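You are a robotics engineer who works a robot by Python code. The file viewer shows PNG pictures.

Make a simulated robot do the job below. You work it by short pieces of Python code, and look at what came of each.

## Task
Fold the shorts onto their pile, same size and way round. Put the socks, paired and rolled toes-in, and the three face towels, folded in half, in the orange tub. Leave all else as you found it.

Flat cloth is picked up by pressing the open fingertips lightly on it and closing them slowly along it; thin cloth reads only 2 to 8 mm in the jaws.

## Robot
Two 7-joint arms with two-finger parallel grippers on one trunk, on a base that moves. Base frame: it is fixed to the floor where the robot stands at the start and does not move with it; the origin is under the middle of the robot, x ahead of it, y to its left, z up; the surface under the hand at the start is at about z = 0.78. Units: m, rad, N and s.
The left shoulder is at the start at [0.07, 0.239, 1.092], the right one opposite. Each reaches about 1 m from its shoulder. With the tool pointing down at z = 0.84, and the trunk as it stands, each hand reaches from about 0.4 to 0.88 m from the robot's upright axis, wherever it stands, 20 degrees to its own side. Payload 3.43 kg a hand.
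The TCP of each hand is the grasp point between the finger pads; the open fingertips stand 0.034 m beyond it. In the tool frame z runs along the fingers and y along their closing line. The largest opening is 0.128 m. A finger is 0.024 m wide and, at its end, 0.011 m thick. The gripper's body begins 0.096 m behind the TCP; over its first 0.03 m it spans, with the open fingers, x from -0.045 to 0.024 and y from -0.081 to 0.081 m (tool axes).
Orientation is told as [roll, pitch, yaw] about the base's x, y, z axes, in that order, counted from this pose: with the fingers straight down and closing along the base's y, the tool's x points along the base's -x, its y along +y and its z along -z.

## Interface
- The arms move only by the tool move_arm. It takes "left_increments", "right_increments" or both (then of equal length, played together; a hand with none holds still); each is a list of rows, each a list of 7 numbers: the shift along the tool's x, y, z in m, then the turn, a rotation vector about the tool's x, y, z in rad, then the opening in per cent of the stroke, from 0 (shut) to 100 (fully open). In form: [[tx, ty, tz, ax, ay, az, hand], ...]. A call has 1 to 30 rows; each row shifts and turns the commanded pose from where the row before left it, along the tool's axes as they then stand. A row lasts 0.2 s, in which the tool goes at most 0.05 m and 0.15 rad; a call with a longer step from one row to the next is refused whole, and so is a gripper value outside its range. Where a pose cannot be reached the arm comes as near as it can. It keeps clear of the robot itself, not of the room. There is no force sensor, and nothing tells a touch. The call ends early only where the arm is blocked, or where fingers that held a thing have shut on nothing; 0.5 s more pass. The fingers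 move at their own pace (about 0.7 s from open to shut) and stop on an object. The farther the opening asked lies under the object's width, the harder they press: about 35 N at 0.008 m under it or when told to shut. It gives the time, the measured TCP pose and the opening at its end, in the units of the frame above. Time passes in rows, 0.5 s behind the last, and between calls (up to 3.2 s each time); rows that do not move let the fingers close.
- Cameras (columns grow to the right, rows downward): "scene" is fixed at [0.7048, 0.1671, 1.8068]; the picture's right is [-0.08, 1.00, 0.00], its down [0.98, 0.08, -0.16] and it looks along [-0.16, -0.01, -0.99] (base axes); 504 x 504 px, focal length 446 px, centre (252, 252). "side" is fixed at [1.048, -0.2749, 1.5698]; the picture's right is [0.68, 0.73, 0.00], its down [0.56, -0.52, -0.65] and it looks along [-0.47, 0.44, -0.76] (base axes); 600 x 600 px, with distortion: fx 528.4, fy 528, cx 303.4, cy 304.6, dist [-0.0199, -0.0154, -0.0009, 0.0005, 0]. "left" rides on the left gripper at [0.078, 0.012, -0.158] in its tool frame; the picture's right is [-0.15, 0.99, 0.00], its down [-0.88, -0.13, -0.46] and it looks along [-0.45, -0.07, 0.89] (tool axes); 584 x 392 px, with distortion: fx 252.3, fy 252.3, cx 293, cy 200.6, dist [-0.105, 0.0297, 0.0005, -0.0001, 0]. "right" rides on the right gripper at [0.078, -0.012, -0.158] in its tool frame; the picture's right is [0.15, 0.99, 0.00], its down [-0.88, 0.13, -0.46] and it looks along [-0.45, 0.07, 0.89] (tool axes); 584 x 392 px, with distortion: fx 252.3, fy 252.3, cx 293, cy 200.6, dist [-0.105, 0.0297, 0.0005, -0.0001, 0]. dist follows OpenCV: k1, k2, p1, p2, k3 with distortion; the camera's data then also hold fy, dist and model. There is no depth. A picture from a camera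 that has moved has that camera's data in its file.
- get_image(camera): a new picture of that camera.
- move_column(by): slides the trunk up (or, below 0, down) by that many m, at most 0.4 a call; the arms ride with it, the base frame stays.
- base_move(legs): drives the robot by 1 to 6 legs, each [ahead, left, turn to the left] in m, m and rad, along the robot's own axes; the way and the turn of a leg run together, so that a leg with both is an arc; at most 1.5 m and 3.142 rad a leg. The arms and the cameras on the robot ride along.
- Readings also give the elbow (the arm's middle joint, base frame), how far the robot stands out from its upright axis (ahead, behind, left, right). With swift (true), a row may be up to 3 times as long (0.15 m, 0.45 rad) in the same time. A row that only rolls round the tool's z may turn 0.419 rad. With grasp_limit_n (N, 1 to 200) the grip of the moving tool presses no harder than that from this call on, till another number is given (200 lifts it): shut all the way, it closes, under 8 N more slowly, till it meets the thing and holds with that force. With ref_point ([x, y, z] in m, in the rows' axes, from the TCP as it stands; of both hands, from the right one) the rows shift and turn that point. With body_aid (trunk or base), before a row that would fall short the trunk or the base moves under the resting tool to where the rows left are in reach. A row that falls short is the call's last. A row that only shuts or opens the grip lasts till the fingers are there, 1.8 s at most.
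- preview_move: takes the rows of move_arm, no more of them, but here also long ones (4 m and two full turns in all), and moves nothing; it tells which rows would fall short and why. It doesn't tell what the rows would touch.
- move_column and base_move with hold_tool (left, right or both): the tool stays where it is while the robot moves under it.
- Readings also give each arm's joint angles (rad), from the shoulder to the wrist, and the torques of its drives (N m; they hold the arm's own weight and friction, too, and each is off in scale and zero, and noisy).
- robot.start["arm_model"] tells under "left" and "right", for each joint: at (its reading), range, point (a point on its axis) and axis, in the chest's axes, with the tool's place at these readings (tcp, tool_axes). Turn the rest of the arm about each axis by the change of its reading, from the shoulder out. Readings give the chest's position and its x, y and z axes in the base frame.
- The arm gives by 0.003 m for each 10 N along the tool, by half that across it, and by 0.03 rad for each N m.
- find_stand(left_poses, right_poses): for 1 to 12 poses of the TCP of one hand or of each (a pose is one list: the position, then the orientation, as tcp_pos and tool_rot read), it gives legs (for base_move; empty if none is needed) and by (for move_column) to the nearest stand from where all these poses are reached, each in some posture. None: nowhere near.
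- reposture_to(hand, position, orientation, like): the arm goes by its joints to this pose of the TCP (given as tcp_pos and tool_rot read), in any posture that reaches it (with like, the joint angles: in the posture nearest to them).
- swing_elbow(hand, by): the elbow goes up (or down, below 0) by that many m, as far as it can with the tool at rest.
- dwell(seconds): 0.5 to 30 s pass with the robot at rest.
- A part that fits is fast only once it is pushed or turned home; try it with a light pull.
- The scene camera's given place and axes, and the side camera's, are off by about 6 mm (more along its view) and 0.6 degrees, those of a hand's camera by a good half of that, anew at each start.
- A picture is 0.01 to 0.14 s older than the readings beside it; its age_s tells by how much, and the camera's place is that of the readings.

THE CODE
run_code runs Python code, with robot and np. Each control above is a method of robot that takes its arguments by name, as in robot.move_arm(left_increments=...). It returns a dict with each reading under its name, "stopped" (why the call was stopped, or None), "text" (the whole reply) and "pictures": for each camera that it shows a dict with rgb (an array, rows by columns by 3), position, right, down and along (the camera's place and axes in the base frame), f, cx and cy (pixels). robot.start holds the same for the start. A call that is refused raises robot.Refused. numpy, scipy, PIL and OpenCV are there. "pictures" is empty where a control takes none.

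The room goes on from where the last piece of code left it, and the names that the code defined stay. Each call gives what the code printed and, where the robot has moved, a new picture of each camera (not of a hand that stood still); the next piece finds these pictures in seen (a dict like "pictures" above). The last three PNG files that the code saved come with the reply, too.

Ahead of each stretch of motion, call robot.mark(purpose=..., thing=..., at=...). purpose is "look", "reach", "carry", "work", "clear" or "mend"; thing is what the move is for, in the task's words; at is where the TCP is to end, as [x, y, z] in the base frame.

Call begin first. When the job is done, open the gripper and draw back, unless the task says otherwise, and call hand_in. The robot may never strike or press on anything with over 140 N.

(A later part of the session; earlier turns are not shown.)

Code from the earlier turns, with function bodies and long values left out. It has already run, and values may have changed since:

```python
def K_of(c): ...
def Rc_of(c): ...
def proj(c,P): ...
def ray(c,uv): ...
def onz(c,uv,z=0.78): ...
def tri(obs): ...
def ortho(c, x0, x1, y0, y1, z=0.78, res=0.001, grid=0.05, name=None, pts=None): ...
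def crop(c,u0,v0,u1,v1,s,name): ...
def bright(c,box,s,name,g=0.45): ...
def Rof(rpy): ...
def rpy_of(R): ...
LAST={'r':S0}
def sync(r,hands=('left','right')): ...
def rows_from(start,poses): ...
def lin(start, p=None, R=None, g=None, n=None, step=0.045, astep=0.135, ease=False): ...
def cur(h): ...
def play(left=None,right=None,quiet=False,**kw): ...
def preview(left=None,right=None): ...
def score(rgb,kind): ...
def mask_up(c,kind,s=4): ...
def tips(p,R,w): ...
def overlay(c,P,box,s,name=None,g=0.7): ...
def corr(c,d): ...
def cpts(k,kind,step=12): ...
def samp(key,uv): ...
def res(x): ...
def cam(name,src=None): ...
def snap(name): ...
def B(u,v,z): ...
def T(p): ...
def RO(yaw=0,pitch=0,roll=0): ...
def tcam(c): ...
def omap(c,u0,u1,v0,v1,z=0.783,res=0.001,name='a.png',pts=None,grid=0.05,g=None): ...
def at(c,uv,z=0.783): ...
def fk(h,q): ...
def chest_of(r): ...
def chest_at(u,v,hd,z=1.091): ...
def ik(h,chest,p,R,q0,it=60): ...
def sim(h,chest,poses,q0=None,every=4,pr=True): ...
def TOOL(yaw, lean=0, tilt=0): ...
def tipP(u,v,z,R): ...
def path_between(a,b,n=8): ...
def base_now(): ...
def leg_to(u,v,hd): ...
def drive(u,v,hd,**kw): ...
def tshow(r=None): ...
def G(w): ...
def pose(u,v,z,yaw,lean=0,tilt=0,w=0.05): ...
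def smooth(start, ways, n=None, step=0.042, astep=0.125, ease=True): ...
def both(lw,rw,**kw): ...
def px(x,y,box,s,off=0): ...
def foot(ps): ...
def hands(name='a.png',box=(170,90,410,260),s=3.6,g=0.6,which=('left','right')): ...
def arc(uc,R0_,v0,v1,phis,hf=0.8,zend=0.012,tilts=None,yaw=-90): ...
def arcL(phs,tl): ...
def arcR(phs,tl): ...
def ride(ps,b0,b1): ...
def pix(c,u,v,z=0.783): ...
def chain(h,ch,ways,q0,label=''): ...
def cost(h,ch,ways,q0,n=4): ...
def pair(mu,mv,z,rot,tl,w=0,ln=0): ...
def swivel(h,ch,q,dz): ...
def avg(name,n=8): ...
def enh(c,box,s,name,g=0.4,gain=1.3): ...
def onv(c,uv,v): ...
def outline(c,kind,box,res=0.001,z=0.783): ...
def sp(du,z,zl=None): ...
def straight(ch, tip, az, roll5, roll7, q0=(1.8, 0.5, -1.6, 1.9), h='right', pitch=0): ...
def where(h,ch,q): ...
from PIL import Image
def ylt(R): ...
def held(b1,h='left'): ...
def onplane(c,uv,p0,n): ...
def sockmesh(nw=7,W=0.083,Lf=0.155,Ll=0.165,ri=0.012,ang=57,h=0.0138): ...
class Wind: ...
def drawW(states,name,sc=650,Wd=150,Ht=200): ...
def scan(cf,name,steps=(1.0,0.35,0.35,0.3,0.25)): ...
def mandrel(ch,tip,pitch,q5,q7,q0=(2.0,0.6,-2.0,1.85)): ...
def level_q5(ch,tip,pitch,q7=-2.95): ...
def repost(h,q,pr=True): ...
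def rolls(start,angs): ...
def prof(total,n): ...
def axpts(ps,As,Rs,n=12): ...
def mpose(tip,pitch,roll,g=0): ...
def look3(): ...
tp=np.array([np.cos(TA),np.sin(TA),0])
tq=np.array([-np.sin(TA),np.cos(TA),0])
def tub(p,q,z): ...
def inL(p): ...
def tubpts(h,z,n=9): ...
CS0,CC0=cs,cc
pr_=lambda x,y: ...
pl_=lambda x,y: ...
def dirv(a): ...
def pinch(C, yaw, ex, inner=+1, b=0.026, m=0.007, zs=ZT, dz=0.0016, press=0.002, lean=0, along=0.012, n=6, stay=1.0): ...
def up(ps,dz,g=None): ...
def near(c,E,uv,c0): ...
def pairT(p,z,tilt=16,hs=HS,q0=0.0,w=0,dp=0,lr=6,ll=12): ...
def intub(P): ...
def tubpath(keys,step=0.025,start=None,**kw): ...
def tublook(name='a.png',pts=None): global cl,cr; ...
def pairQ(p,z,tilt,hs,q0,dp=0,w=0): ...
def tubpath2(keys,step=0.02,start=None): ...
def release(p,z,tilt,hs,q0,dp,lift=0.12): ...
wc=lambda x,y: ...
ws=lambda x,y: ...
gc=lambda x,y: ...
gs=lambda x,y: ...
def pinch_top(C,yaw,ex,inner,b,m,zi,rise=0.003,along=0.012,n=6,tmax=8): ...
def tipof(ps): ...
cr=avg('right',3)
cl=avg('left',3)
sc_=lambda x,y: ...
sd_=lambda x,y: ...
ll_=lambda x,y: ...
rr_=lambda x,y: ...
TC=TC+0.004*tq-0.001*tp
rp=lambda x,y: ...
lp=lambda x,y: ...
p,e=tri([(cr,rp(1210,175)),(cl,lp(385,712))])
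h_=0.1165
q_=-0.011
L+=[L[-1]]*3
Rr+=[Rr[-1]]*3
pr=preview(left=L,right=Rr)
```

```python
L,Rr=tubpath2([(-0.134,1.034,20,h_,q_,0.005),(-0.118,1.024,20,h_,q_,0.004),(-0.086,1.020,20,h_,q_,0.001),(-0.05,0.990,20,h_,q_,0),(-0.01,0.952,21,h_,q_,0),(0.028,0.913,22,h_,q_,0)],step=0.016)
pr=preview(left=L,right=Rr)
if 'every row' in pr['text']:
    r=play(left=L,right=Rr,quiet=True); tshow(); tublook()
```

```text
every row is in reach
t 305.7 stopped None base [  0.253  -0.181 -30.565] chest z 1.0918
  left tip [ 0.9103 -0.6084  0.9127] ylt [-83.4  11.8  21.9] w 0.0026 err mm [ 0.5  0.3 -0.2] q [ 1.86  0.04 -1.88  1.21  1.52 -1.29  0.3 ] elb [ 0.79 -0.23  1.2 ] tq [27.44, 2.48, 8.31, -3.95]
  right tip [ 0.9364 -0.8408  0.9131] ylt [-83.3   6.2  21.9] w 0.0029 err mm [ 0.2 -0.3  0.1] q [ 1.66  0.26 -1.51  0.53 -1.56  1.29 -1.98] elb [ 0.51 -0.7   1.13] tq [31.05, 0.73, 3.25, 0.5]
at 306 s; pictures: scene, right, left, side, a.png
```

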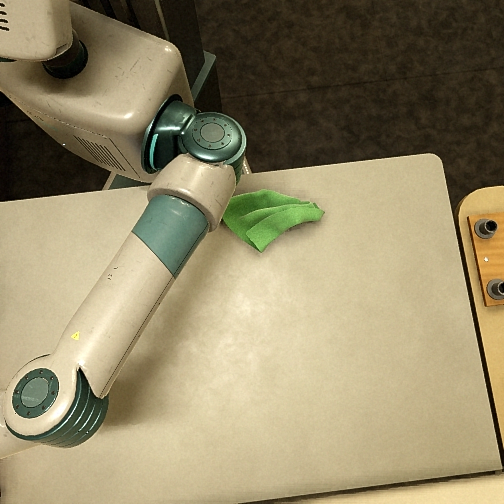

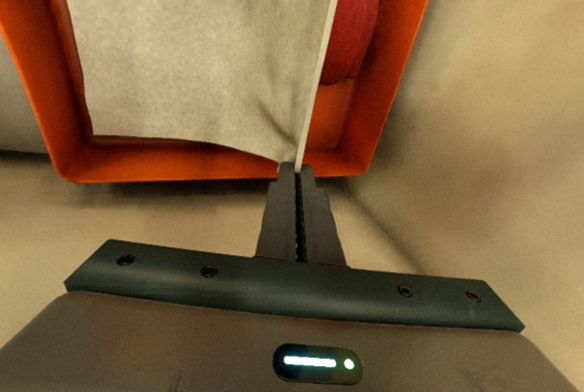

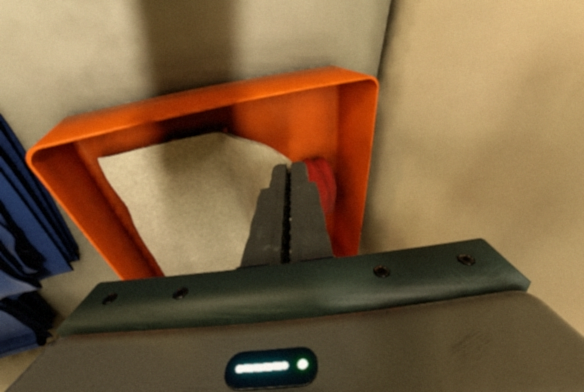

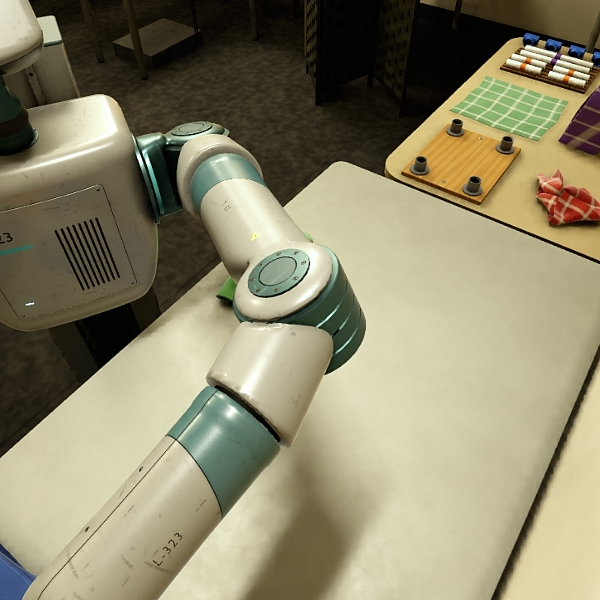

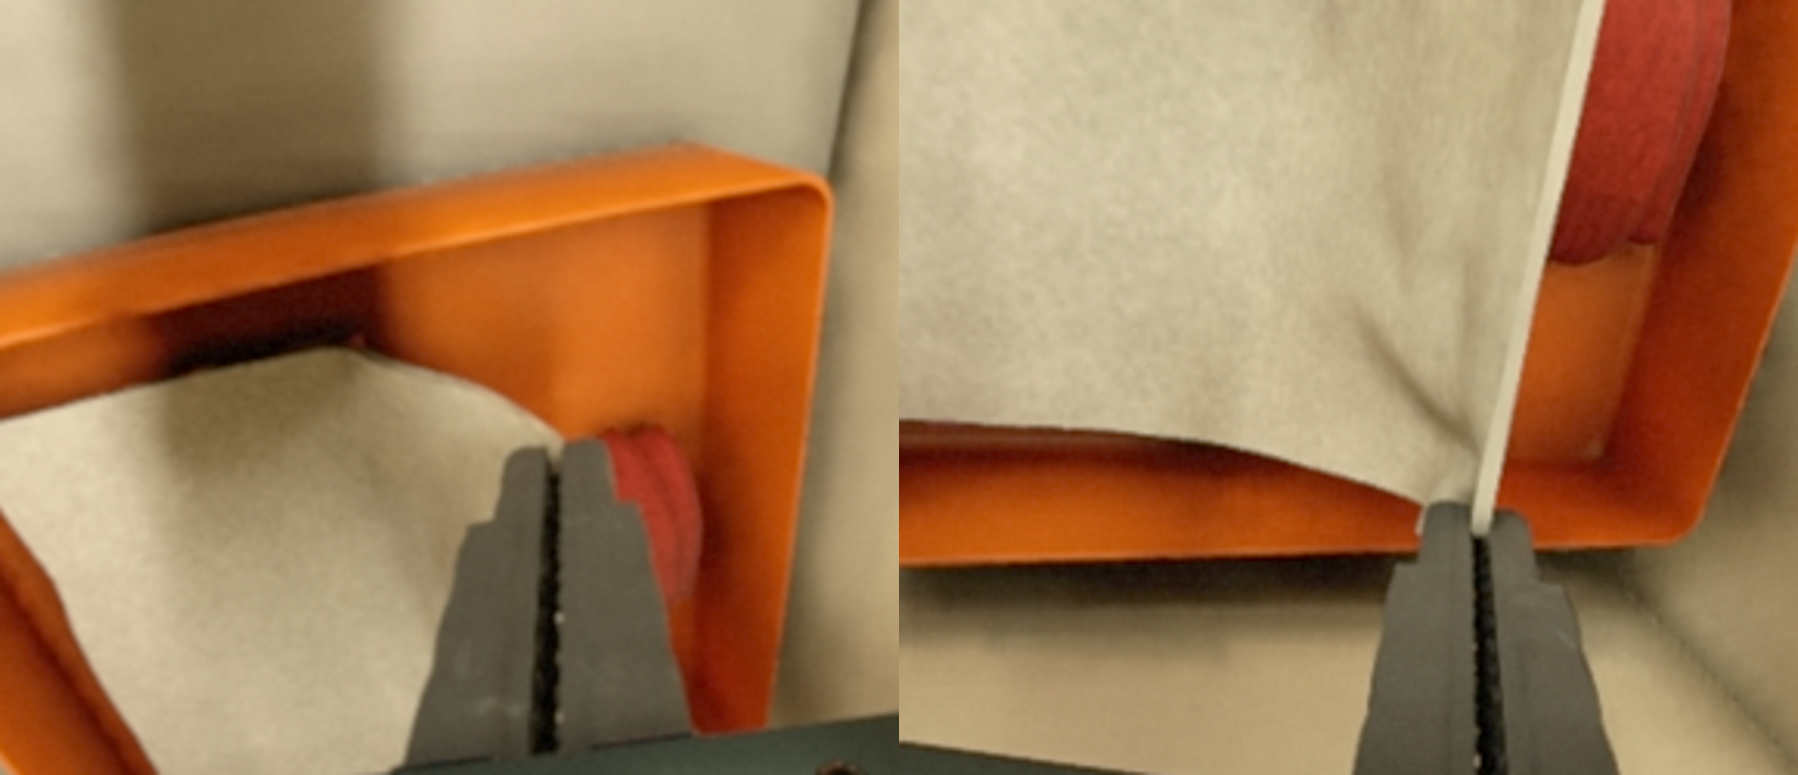

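```python
a=overlay(cl,None,(80,130,200,290),5,g=0.7); b=overlay(cr,None,(50,0,170,160),5,g=0.7)
Image.fromarray(np.hstack([a,b])).save('a.png')
print('L',[intub(at(cl,x,0.789)) for x in [(97.5,157),(128,207),(133,230),(160,270),(160,144),(220,132)]])
print('R',[intub(at(cr,x,0.789)) for x in [(92.5,135),(82,80),(70,20),(150,137),(190,139)]])
print('wall',intub(at(cr,(60,178),0.858)),intub(at(cl,(31,157),0.858)))
```

```text
L [array([-0.1362,  0.1153,  0.789 ]), array([-0.1352,  0.0475,  0.789 ]), array([-0.1445,  0.0132,  0.789 ]), array([-0.1435, -0.0701,  0.789 ]), array([-0.073 ,  0.1121,  0.789 ]), array([-0.0069,  0.1089,  0.789 ])]
R [array([-0.1436, -0.1446,  0.789 ]), array([-0.1421, -0.0918,  0.789 ]), array([-0.1408, -0.0457,  0.789 ]), array([-0.0894, -0.1457,  0.789 ]), array([-0.0478, -0.147 ,  0.789 ])]
wall [-0.1532 -0.1552  0.858 ] [-0.151   0.1521  0.858 ]
at 306 s; pictures: a.png
```

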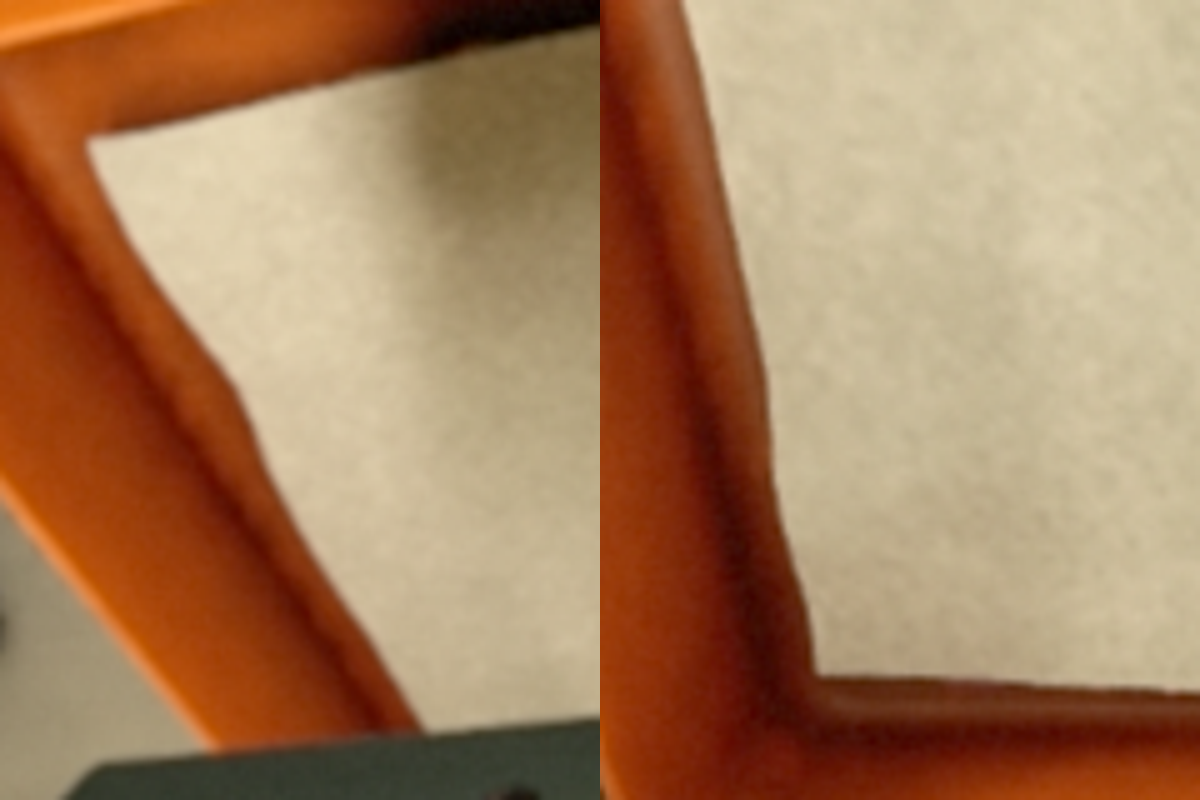

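```python
robot.mark(purpose='work',thing='white face towel (folding in the tub)',at=list(map(float,pairT(-0.121,0.802)[1][0])))
L,Rr=tubpath2([(0.005,0.899,20,0.116,-0.012,0),(-0.04,0.893,16,0.116,-0.012,0.001),(-0.08,0.869,11,0.1155,-0.013,0.002),(-0.108,0.839,7,0.115,-0.013,0.002),(-0.121,0.815,4,0.1145,-0.013,0.002)],step=0.018)
pr=preview(left=L,right=Rr)
if 'every row' in pr['text']:
    r=play(left=L,right=Rr,quiet=True); tshow(); tublook()
```

```text
every row is in reach
t 309.7 stopped None base [  0.253  -0.181 -30.565] chest z 1.0914
  left tip [ 0.7641 -0.6293  0.8145] ylt [-83.3  11.9   3.7] w 0.0026 err mm [-0.1  0.1 -0.5] q [ 1.71  0.02 -1.82  1.36  1.61 -1.19  0.43] elb [ 0.79 -0.24  1.14] tq [26.52, 1.58, 9.61, -2.13]
  right tip [ 0.7868 -0.858   0.8152] ylt [-83.6   6.1   4. ] w 0.0029 err mm [ 0.6 -0.5  0.2] q [ 1.61  0.54 -1.66  1.03 -1.6   1.43 -1.72] elb [ 0.43 -0.78  1.1 ] tq [28.1, 0.46, 5.9, -0.34]
at 310 s; pictures: scene, right, left, side, a.png
```

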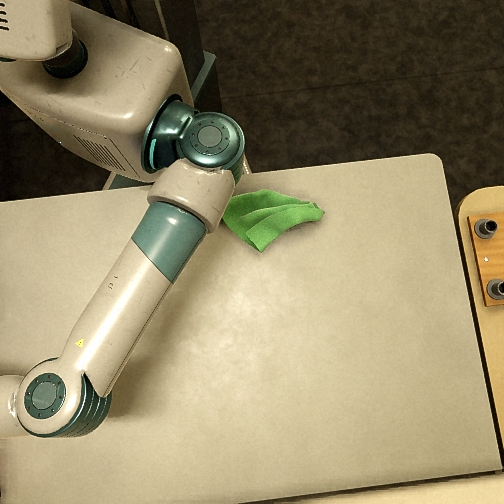

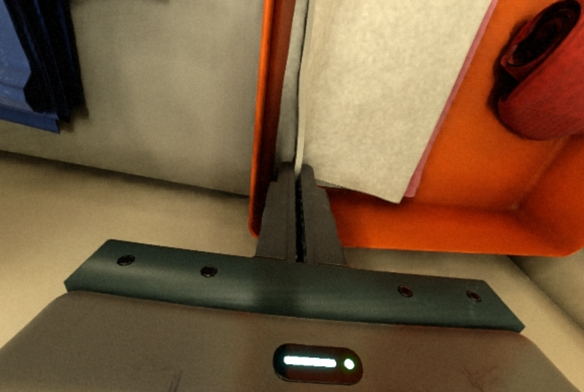

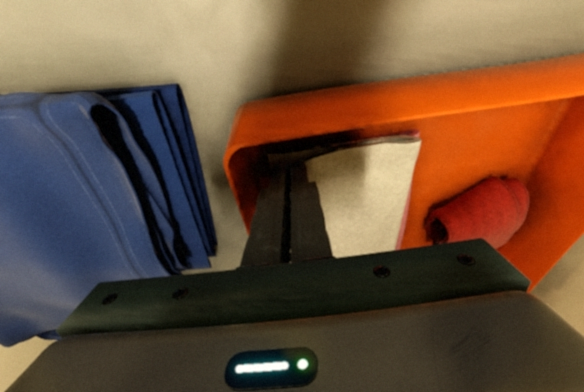

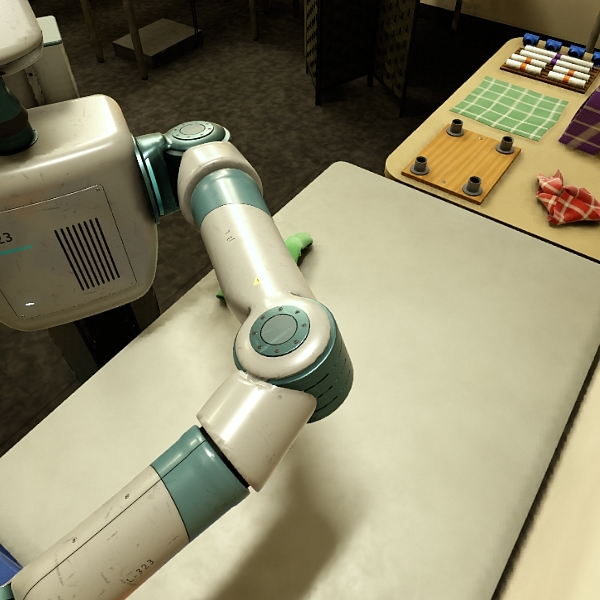

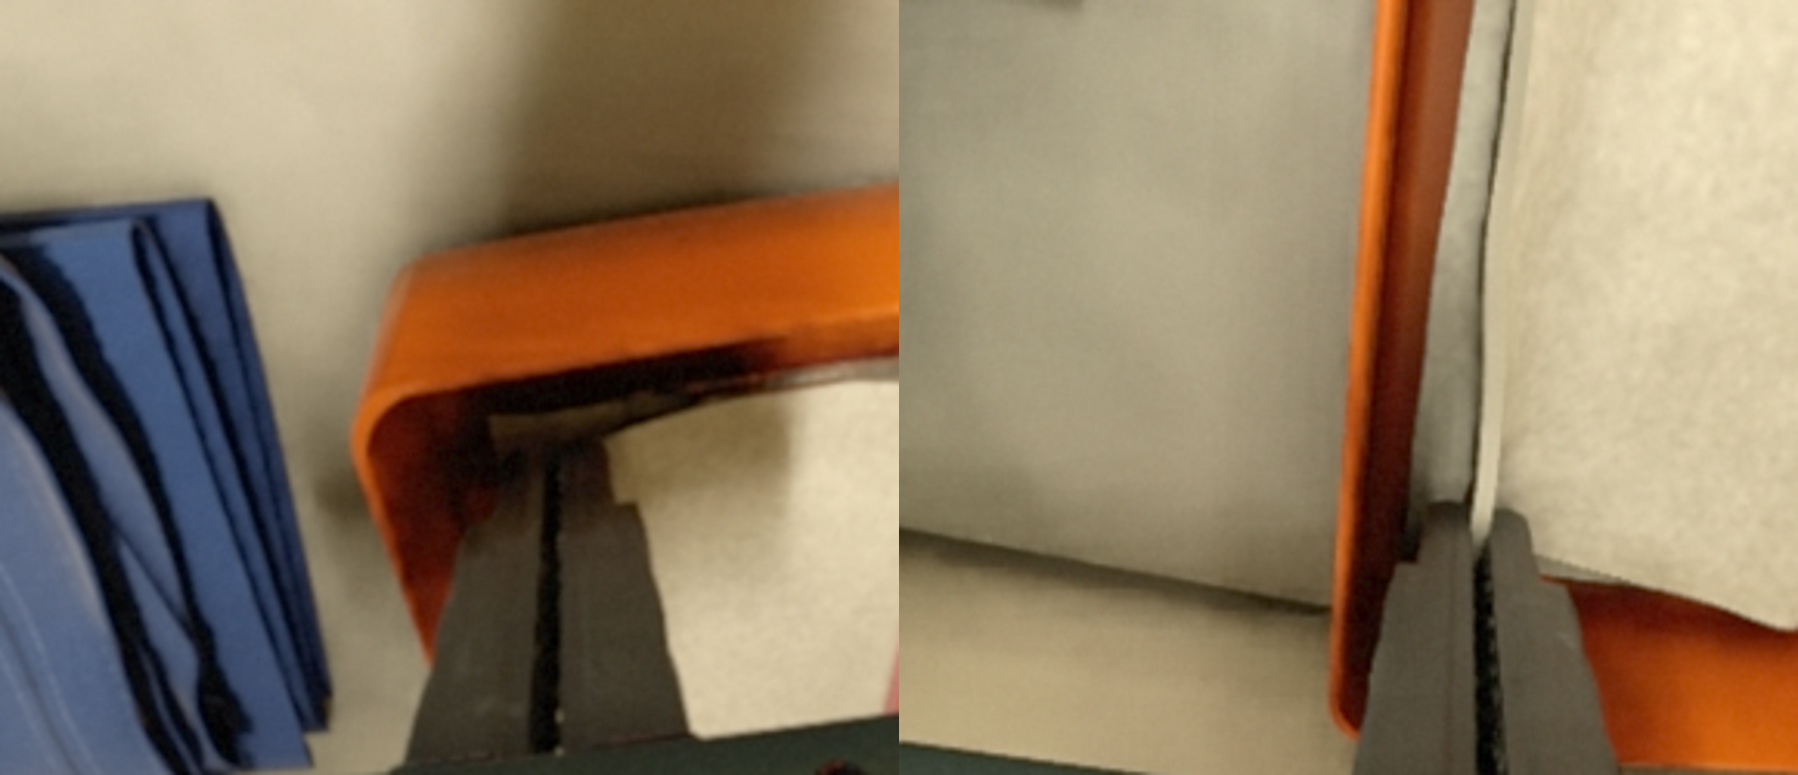

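```python
L,Rr=release(-0.1235,0.802,3,0.1145,-0.013,0.002)
robot.mark(purpose='clear',thing='white face towel',at=list(map(float,Rr[-1][0])))
pr=preview(left=L,right=Rr)
if 'every row' in pr['text']:
    r=play(left=L,right=Rr,quiet=True); tshow(); tublook()
```

```text
every row is in reach
t 313.4 stopped None base [  0.253  -0.181 -30.565] chest z 1.0917
  left tip [ 0.7875 -0.6069  0.9222] ylt [-83.5  12.    8.1] w 0.051 err mm [ 0.1 -0.2  0.2] q [ 1.87  0.08 -1.76  1.4   1.67 -1.32  0.42] elb [ 0.79 -0.22  1.21] tq [26.24, 2.93, 9.45, -2.95]
  right tip [ 0.8142 -0.8343  0.9217] ylt [-83.5   6.1   7.9] w 0.051 err mm [ 1.   0.  -0.3] q [ 1.73  0.5  -1.61  1.02 -1.56  1.52 -1.71] elb [ 0.44 -0.77  1.15] tq [29.14, -0.7, 5.45, -0.31]
at 313 s; pictures: scene, right, left, side, a.png
```

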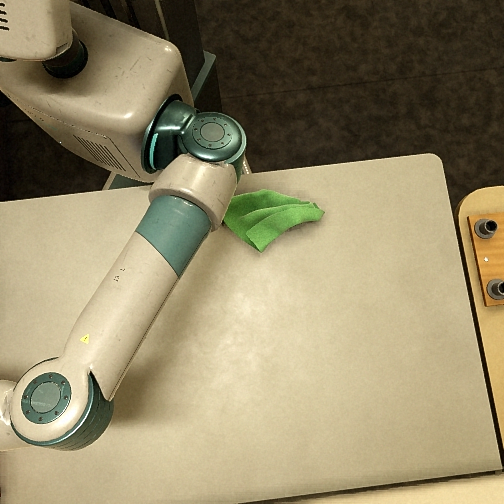

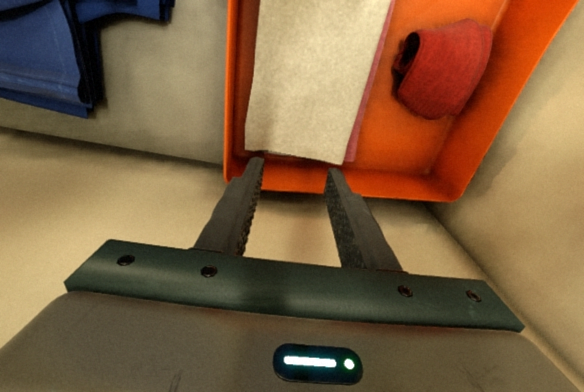

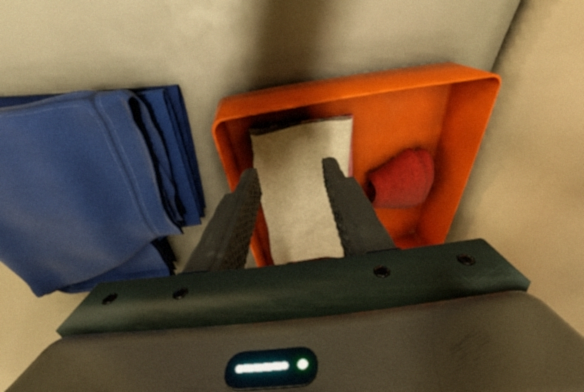

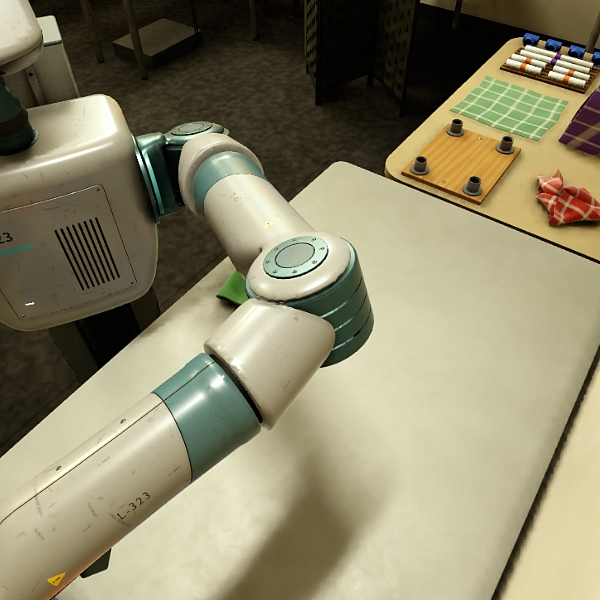

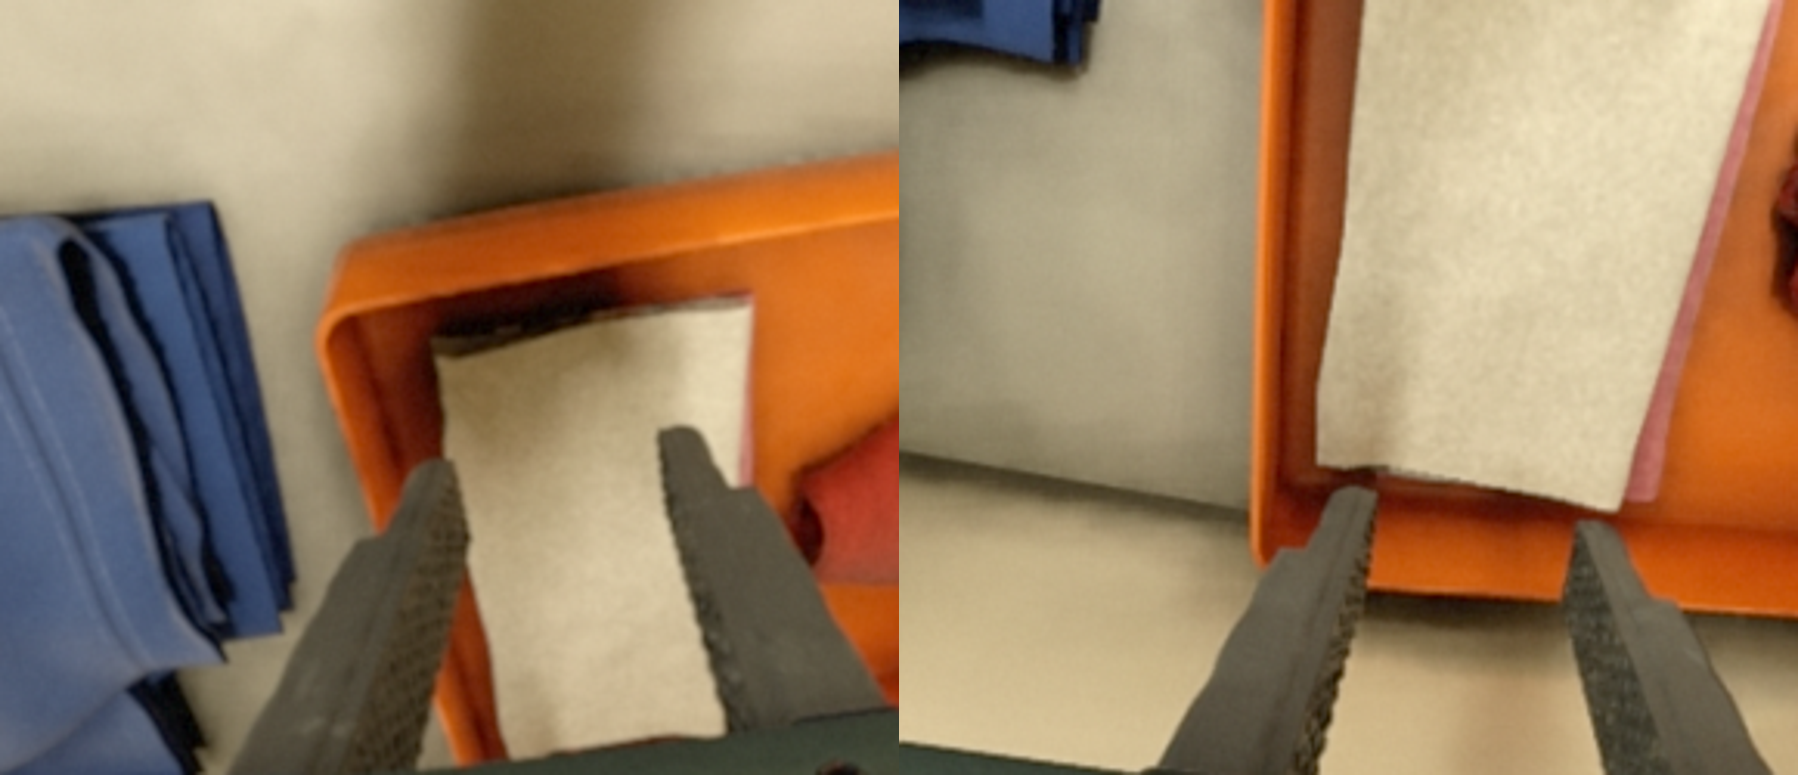

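```python
robot.mark(purpose='reach',thing='green face towel',at=list(map(float,B(0.52,0.04,0.82))))
PG=(0.02,-0.02,12)
r=drive(*PG); tshow()
cs=avg('side',8); cc=avg('scene',8); CS1,CC1=cs,cc
a=overlay(cs,None,(210,222,325,315),8,g=1.1); b=overlay(cc,None,(210,180,335,262),9.07,g=1.1)
h=min(a.height,b.height); Image.fromarray(np.hstack([np.array(a)[:h],np.array(b)[:h]])).save('a.png')
```

```text
base [ 0.022 -0.017 11.949] stopped None
t 316.1 stopped None base [ 0.022 -0.017 11.949] chest z 1.0918
  left tip [0.7018 0.0304 0.922 ] ylt [-40.8  12.1   8.1] w 0.051 err mm [0. 0. 0.] q [ 1.87  0.08 -1.76  1.41  1.67 -1.32  0.42] elb [0.44 0.32 1.21] tq [25.25, 2.5, 9.42, -3.61]
  right tip [ 0.8759 -0.1191  0.9225] ylt [-40.9   6.2   7.9] w 0.051 err mm [0. 0. 0.] q [ 1.73  0.5  -1.61  1.02 -1.56  1.52 -1.71] elb [ 0.55 -0.33  1.15] tq [27.93, -0.77, 5.69, -0.94]
at 316 s; pictures: scene, right, left, side
```

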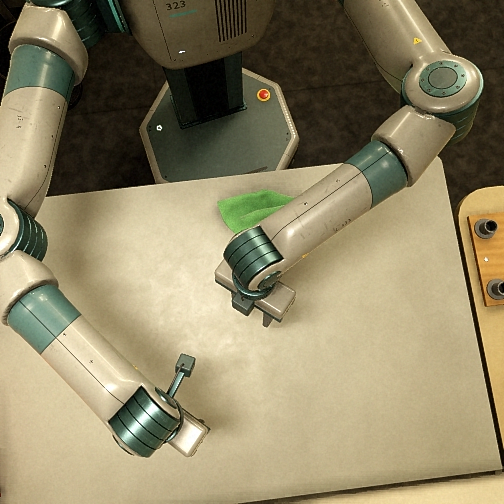

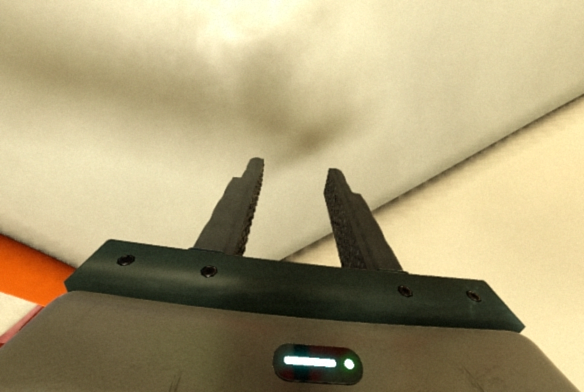

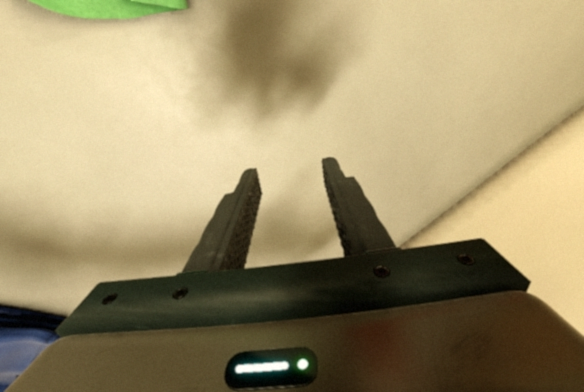

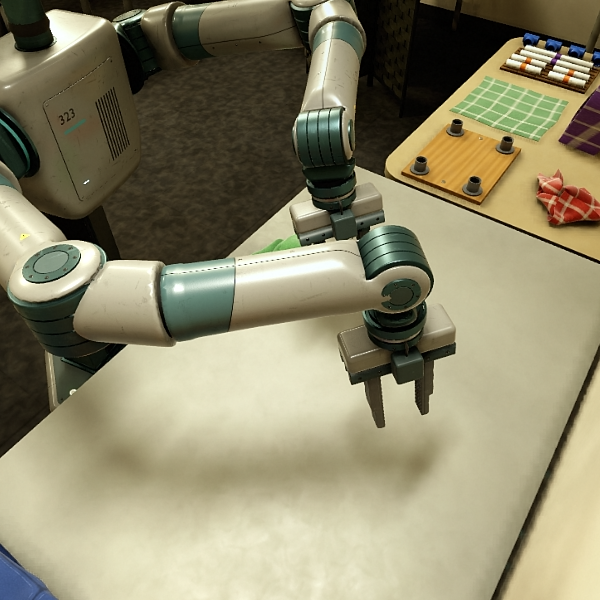

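```python
HL=pose(0.49,0.245,0.885,-112,12,4,0.036); HR=pose(0.522,0.032,0.865,-64,-5,10,0.034)
L,Rr=both([HL],[HR])
sim('left',chest_of(LAST['r']),L,every=8); sim('right',chest_of(LAST['r']),Rr,every=8)
pr=preview(left=L,right=Rr)
if 'every row' in pr['text']:
    r=play(left=L,right=Rr,quiet=True); tshow()
    cr=avg('right',5); cl=avg('left',5)
    overlay(cl,None,(200,110,360,270),6,'a.png',g=0.8); overlay(cr,None,(200,0,400,200),5,'b.png',g=0.9)
```

```text
left 7 tcp [0.55 0.19 0.93] err 0.0 q [ 1.8   0.61 -1.69  1.93  1.76 -1.29 -0.48] elb [0.35 0.52 1.17] wr [0.53 0.23 1.16]
left 11 tcp [0.49 0.25 0.92] err 0.0002 q [ 1.77  0.8  -1.67  2.04  1.84 -1.36 -0.94] elb [0.29 0.57 1.15] wr [0.49 0.3  1.15]
right 7 tcp [ 0.62 -0.02  0.92] err 0.0 q [ 1.71  0.62 -1.6   1.93 -1.57  1.46 -0.61] elb [ 0.54 -0.38  1.14] wr [ 0.59 -0.04  1.15]
right 11 tcp [0.52 0.03 0.9 ] err 0.0002 q [ 1.69  0.53 -1.6   2.18 -1.63  1.43 -0.14] elb [ 0.56 -0.34  1.14] wr [ 0.49 -0.01  1.13]
every row is in reach
t 319.7 stopped None base [ 0.022 -0.017 11.949] chest z 1.092
  left tip [0.4908 0.2458 0.885 ] ylt [-112.    12.     4.1] w 0.0376 err mm [0.7 0.8 0. ] q [ 1.77  0.8  -1.66  2.05  1.84 -1.37 -0.93] elb [0.29 0.58 1.15] tq [20.14, -1.4, 9.91, -1.87]
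  right tip [0.5225 0.032  0.8643] ylt [-63.7  -4.8  10. ] w 0.0359 err mm [ 0.5  0.1 -0.7] q [ 1.69  0.53 -1.59  2.19 -1.63  1.44 -0.14] elb [ 0.55 -0.34  1.14] tq [20.76, 0.89, 6.77, -1.03]
at 320 s; pictures: scene, right, left, side, a.png, b.png
```

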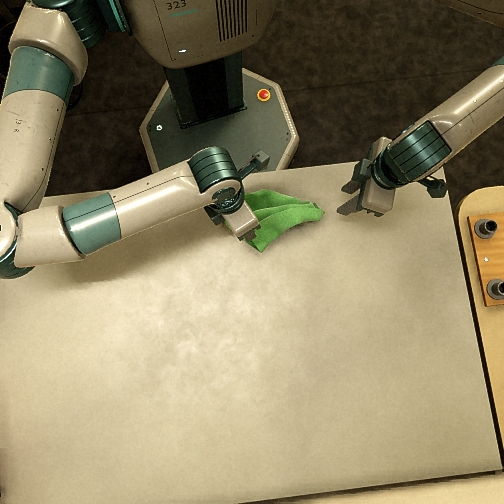

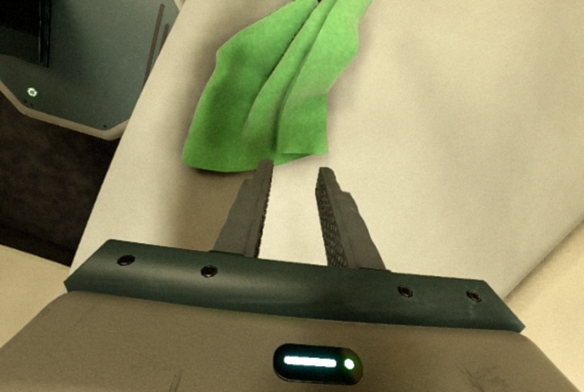

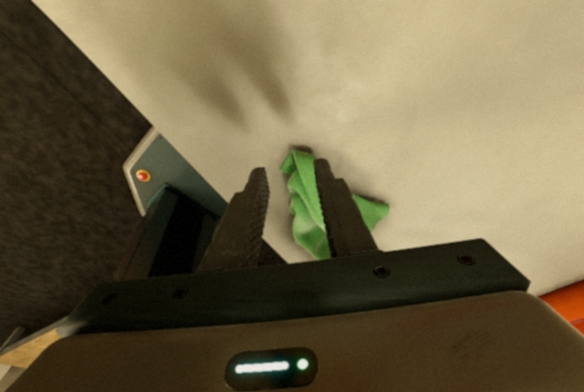

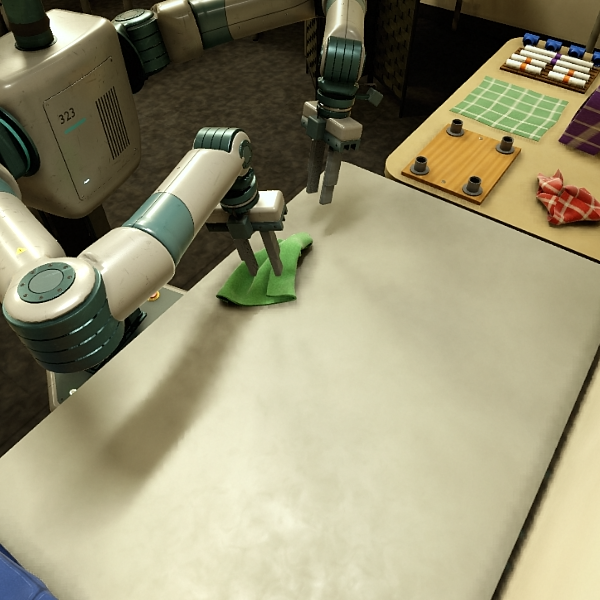

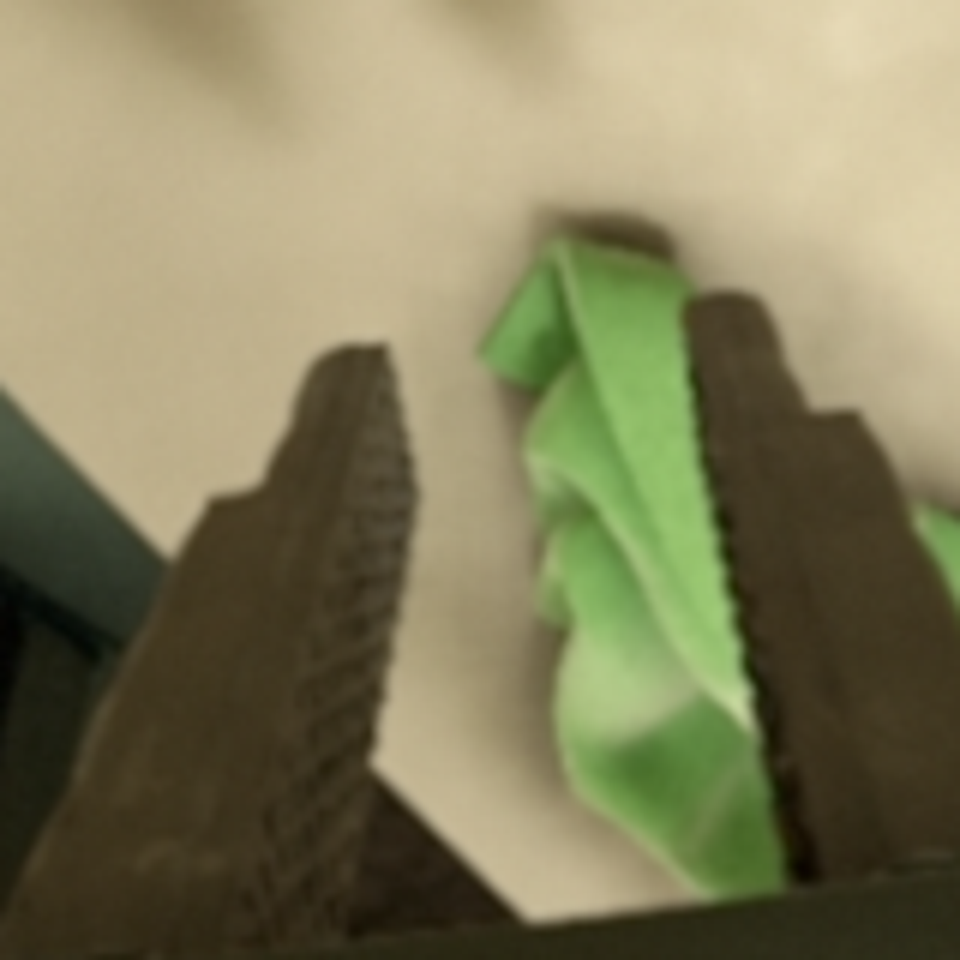

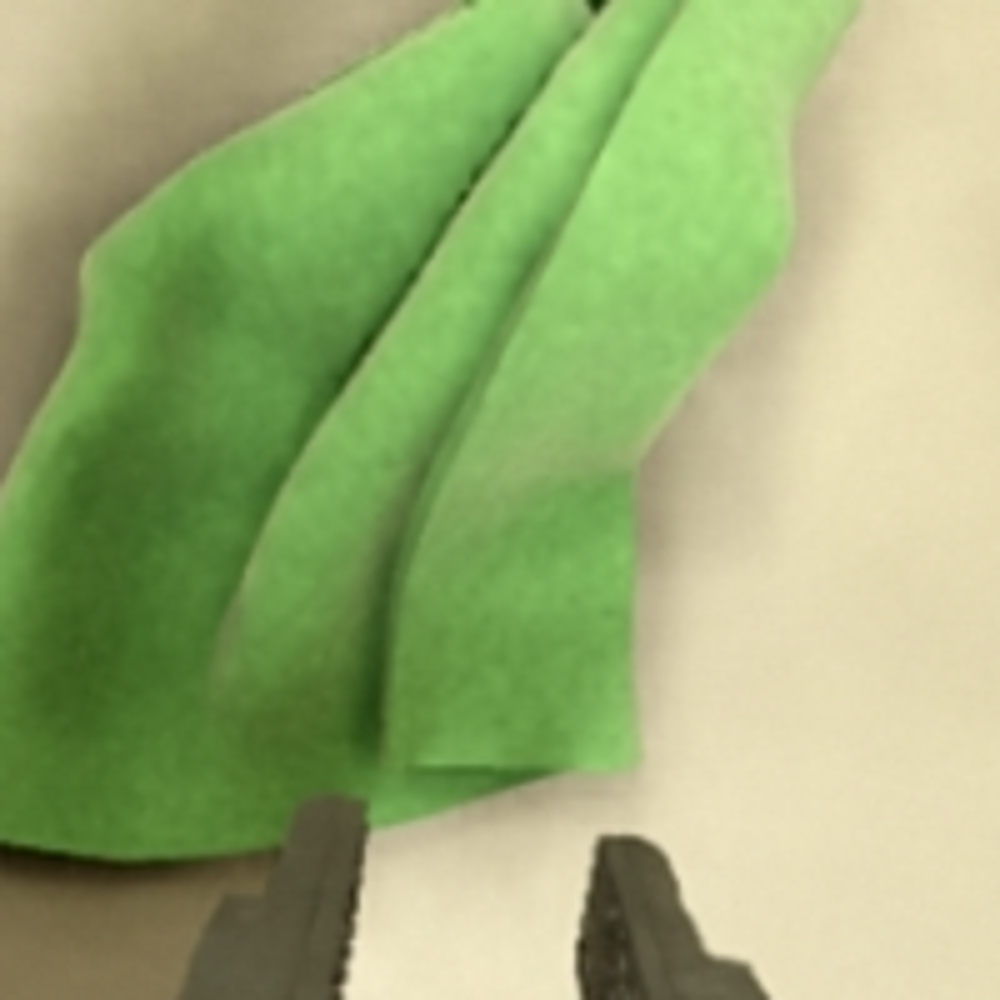

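```python
rr_=lambda x,y:px(x,y,(200,0),5); ll_=lambda x,y:px(x,y,(200,110),6)
cc=avg('scene',6)
p,e=tri([(cr,rr_(388,764)),(CC0,gc(290,425)),(CS0,gs(493,600))]); G1=T(p); print('G1',G1.round(4),e,at(cr,rr_(388,764),G1[2]))
print('edge',[at(cr,rr_(*x),G1[2])[0] for x in [(392,650),(410,560)]],'side',[at(cr,rr_(*x),G1[2])[0] for x in [(500,767),(637,768)]],'bottom edge',[at(cr,rr_(*x),0.7845)[0] for x in [(375,825),(470,800),(280,850)]])
p,e=tri([(cl,ll_(480,355)),(CC0,(314.3,202.3))]); print('tucked corner',T(p).round(4),e)
p,e=tri([(cl,ll_(558,243)),(CC0,(324.3,211.8))]); print('end fold',T(p).round(4),e)
overlay(cr,None,(245,115,335,175),11,'a.png',g=1.0)
```

```text
G1 [0.516  0.0334 0.7942] [0.0004, 0.0007, 0.0009] [[0.5163 0.0333 0.7942]]
edge [array([0.5042, 0.0539, 0.7942]), array([0.4976, 0.071 , 0.7942])] side [array([0.5376, 0.0455, 0.7942]), array([0.5643, 0.0615, 0.7942])] bottom edge [array([0.5236, 0.0189, 0.7845]), array([0.539 , 0.0349, 0.7845]), array([0.5083, 0.0032, 0.7845])]
tucked corner [0.4607 0.2014 0.7839] [0.0, 0.0]
end fold [0.4886 0.2196 0.7931] [0.0004, 0.0004]
at 320 s; pictures: a.png
```

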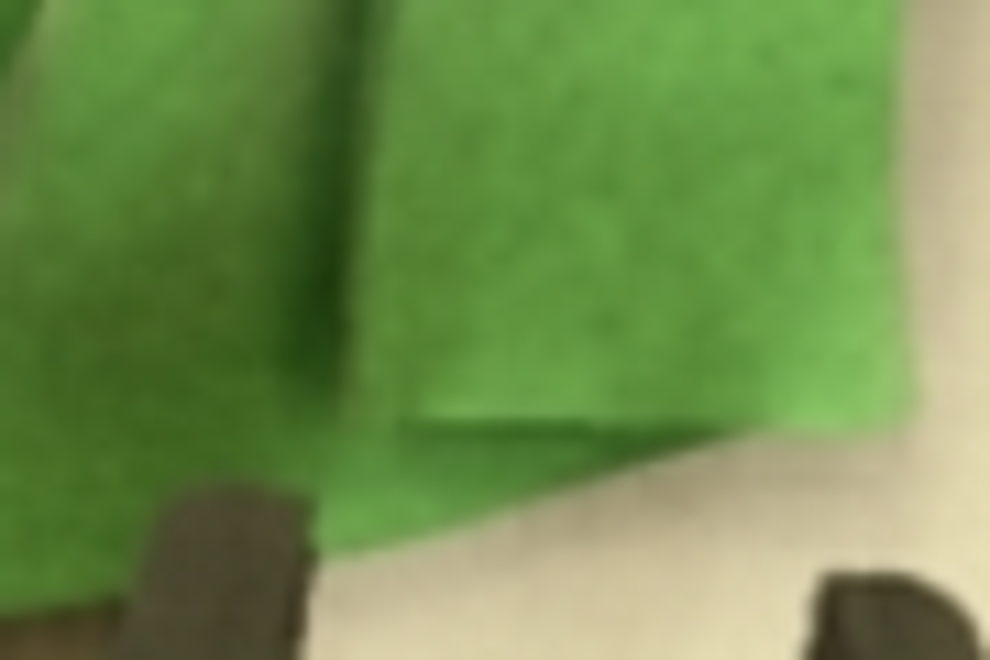

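```python
def fpose(C,yaw,ex,inner,yo,yi,zo,zi,along=0.012):
    nn=dirv(yaw+90)*inner; e=dirv(yaw+180)*ex; w=yi-yo; t=np.arcsin((zi-zo)/(w+0.011))
    c=np.array([C[0],C[1],0])+e*along+nn*(yo+yi)/2
    return pose(c[0],c[1],zo+(w/2+0.011)*np.sin(t),yaw,0,np.rad2deg(t)*inner,w)
G1=np.array([0.5157,0.0331,0.794])
seq=[(-0.007,0.022,0.786,0.7925),(-0.003,0.022,0.786,0.792),(0.001,0.022,0.786,0.7915),(0.001,0.022,0.786,0.7915),(0.004,0.022,0.7858,0.789),(0.006,0.022,0.7856,0.7866),(0.009,0.022,0.7856,0.7866),(0.013,0.022,0.7856,0.7866),(0.016,0.022,0.7856,0.7866),(0.019,0.022,0.7856,0.7866)]
PS=[fpose(G1,-60,+1,+1,*s) for s in seq]
robot.mark(purpose='reach',thing='green face towel',at=list(map(float,PS[0][0])))
Rr=smooth(cur('right'),[up(PS[0],0.025),PS[0]],step=0.02)+PS
last=(PS[-1][0],PS[-1][1],0); Rr+=[last]*2
t_=tipof(last); Rr+=lin(last,*pose(t_[0]-0.002,t_[1],0.83,-62,-3,8,0),n=4)
pr=preview(right=Rr)
if 'every row' in pr['text']:
    r=play(right=Rr,quiet=True,grasp_limit_n=18); tshow()
    cr=avg('right',3); cs=avg('side',3)
    a=overlay(cr,None,(190,50,400,230),4,g=0.9); b=overlay(cs,None,(205,215,325,320),6.857,g=1.0)
    h=min(a.height,b.height); Image.fromarray(np.hstack([np.array(a)[:h],np.array(b)[:h]])).save('a.png')
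```

```text
every row is in reach
t 324.8 stopped None base [ 0.022 -0.017 11.949] chest z 1.0919
  left tip [0.4909 0.2451 0.8846] ylt [-111.9   12.     4.1] w 0.0376 err mm [ 0.8  0.2 -0.4] q [ 1.77  0.8  -1.66  2.05  1.84 -1.37 -0.92] elb [0.29 0.58 1.15] tq [20.04, -1.27, 9.81, -1.76]
  right tip [0.5259 0.0539 0.8291] ylt [-61.8  -3.    7.8] w 0.0029 err mm [ 0.6  0.2 -0.9] q [ 1.64  0.45 -1.63  2.11 -1.66  1.44 -0.18] elb [ 0.56 -0.31  1.12] tq [22.94, 1.08, 7.35, 0.21]
at 325 s; pictures: scene, right, side, a.png
```

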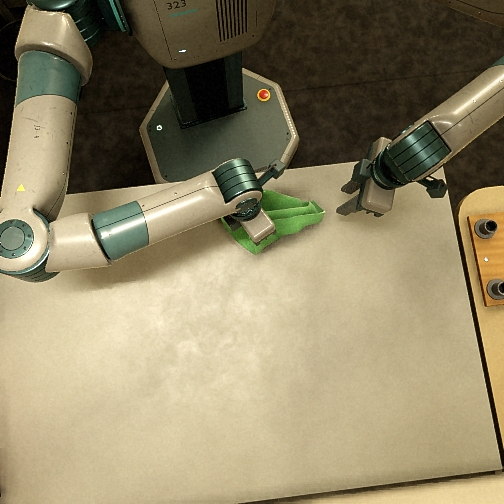

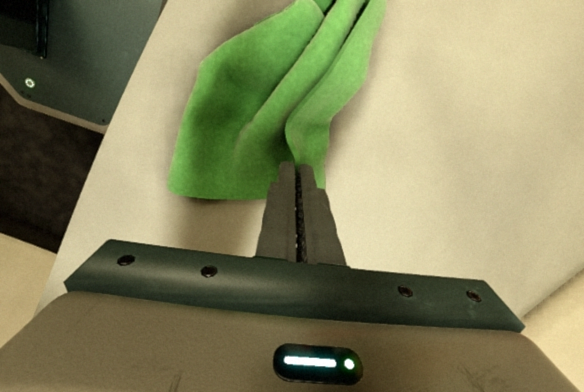

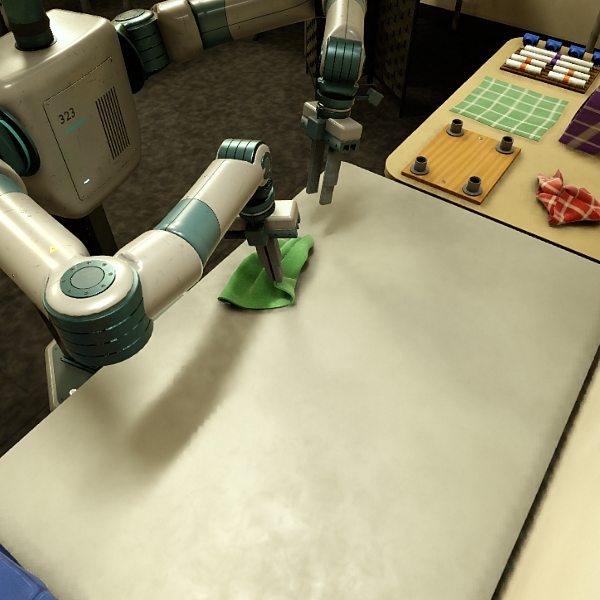

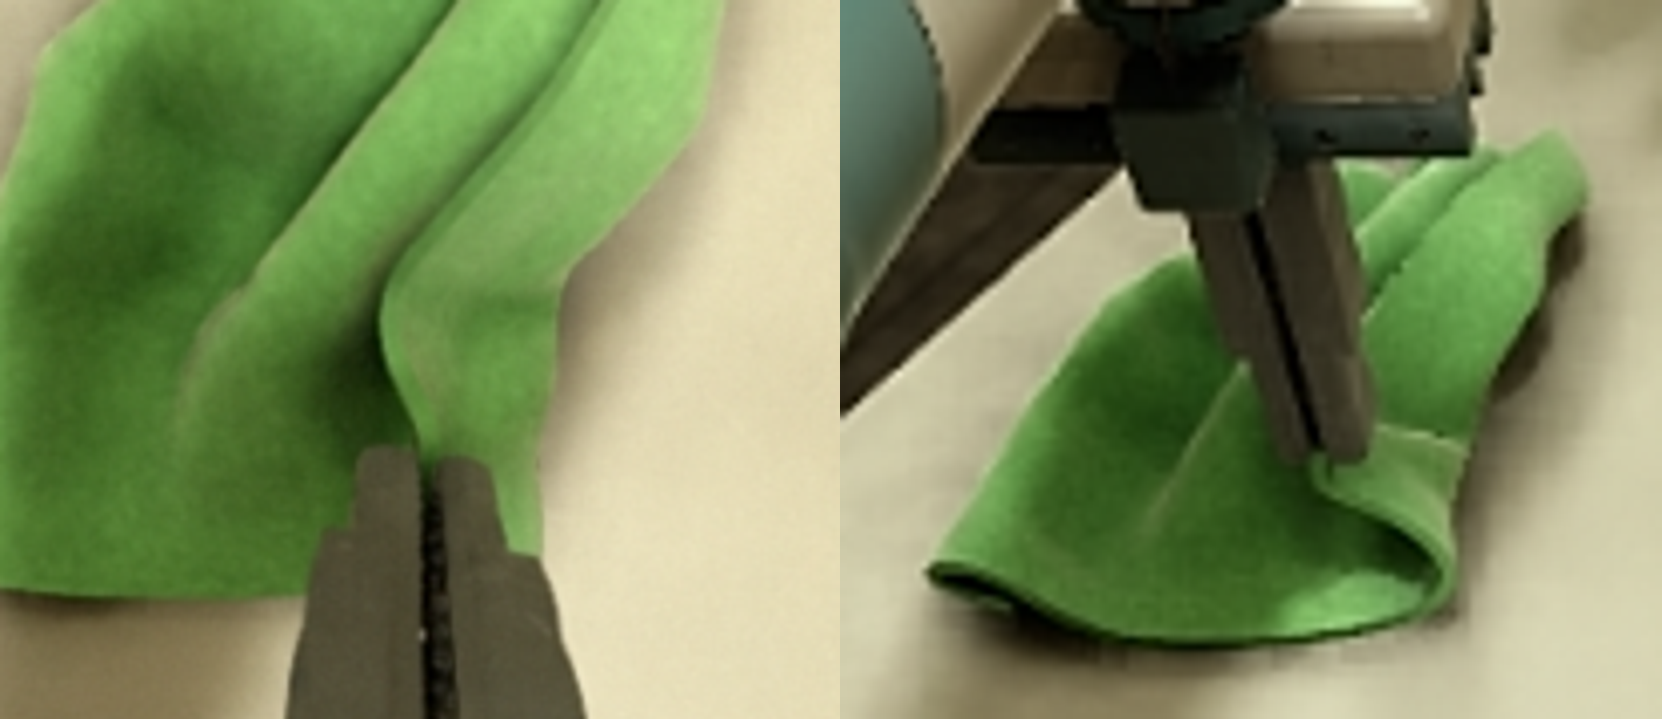

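```python
W=[pose(0.54,0.05,0.90,-63,-6,10,0),pose(0.565,0.0,0.965,-65,-10,12,0),pose(0.575,-0.04,0.955,-66,-12,12,0)]
robot.mark(purpose='work',thing='green face towel (spreading)',at=list(map(float,W[-1][0])))
Rr=smooth(cur('right'),W,step=0.025)
L=smooth(cur('left'),[pose(0.495,0.215,0.885,-100,12,4,0.036)],n=len(Rr))
pr=preview(left=L,right=Rr)
if 'every row' in pr['text']:
    r=play(left=L,right=Rr,quiet=True); tshow()
    cl=avg('left',3); cs=avg('side',3); cc=avg('scene',3)
    a=overlay(cl,None,(190,110,410,280),4.2,g=0.8); b=overlay(cs,None,(205,200,335,330),5.5,g=1.0)
    h=min(a.height,b.height); Image.fromarray(np.hstack([np.array(a)[:h],np.array(b)[:h]])).save('a.png')
    overlay(cc,None,(190,170,340,280),7,'b.png',g=1.0)
```

```text
every row is in reach
t 327.4 stopped None base [ 0.022 -0.017 11.949] chest z 1.091
  left tip [0.4955 0.2143 0.884 ] ylt [-100.    12.1    4. ] w 0.0376 err mm [ 0.5 -0.6 -1. ] q [ 1.78  0.74 -1.67  2.09  1.79 -1.32 -0.63] elb [0.31 0.56 1.16] tq [20.05, -1.41, 9.52, -1.39]
  right tip [ 0.5751 -0.0405  0.9542] ylt [-65.8 -11.7  11.9] w 0.0029 err mm [ 0.1 -0.3 -0.7] q [ 1.77  0.79 -1.45  2.12 -1.43  1.44 -0.41] elb [ 0.51 -0.45  1.16] tq [20.17, -0.92, 6.74, -2.05]
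at 328 s; pictures: scene, right, left, side, a.png, b.png
```

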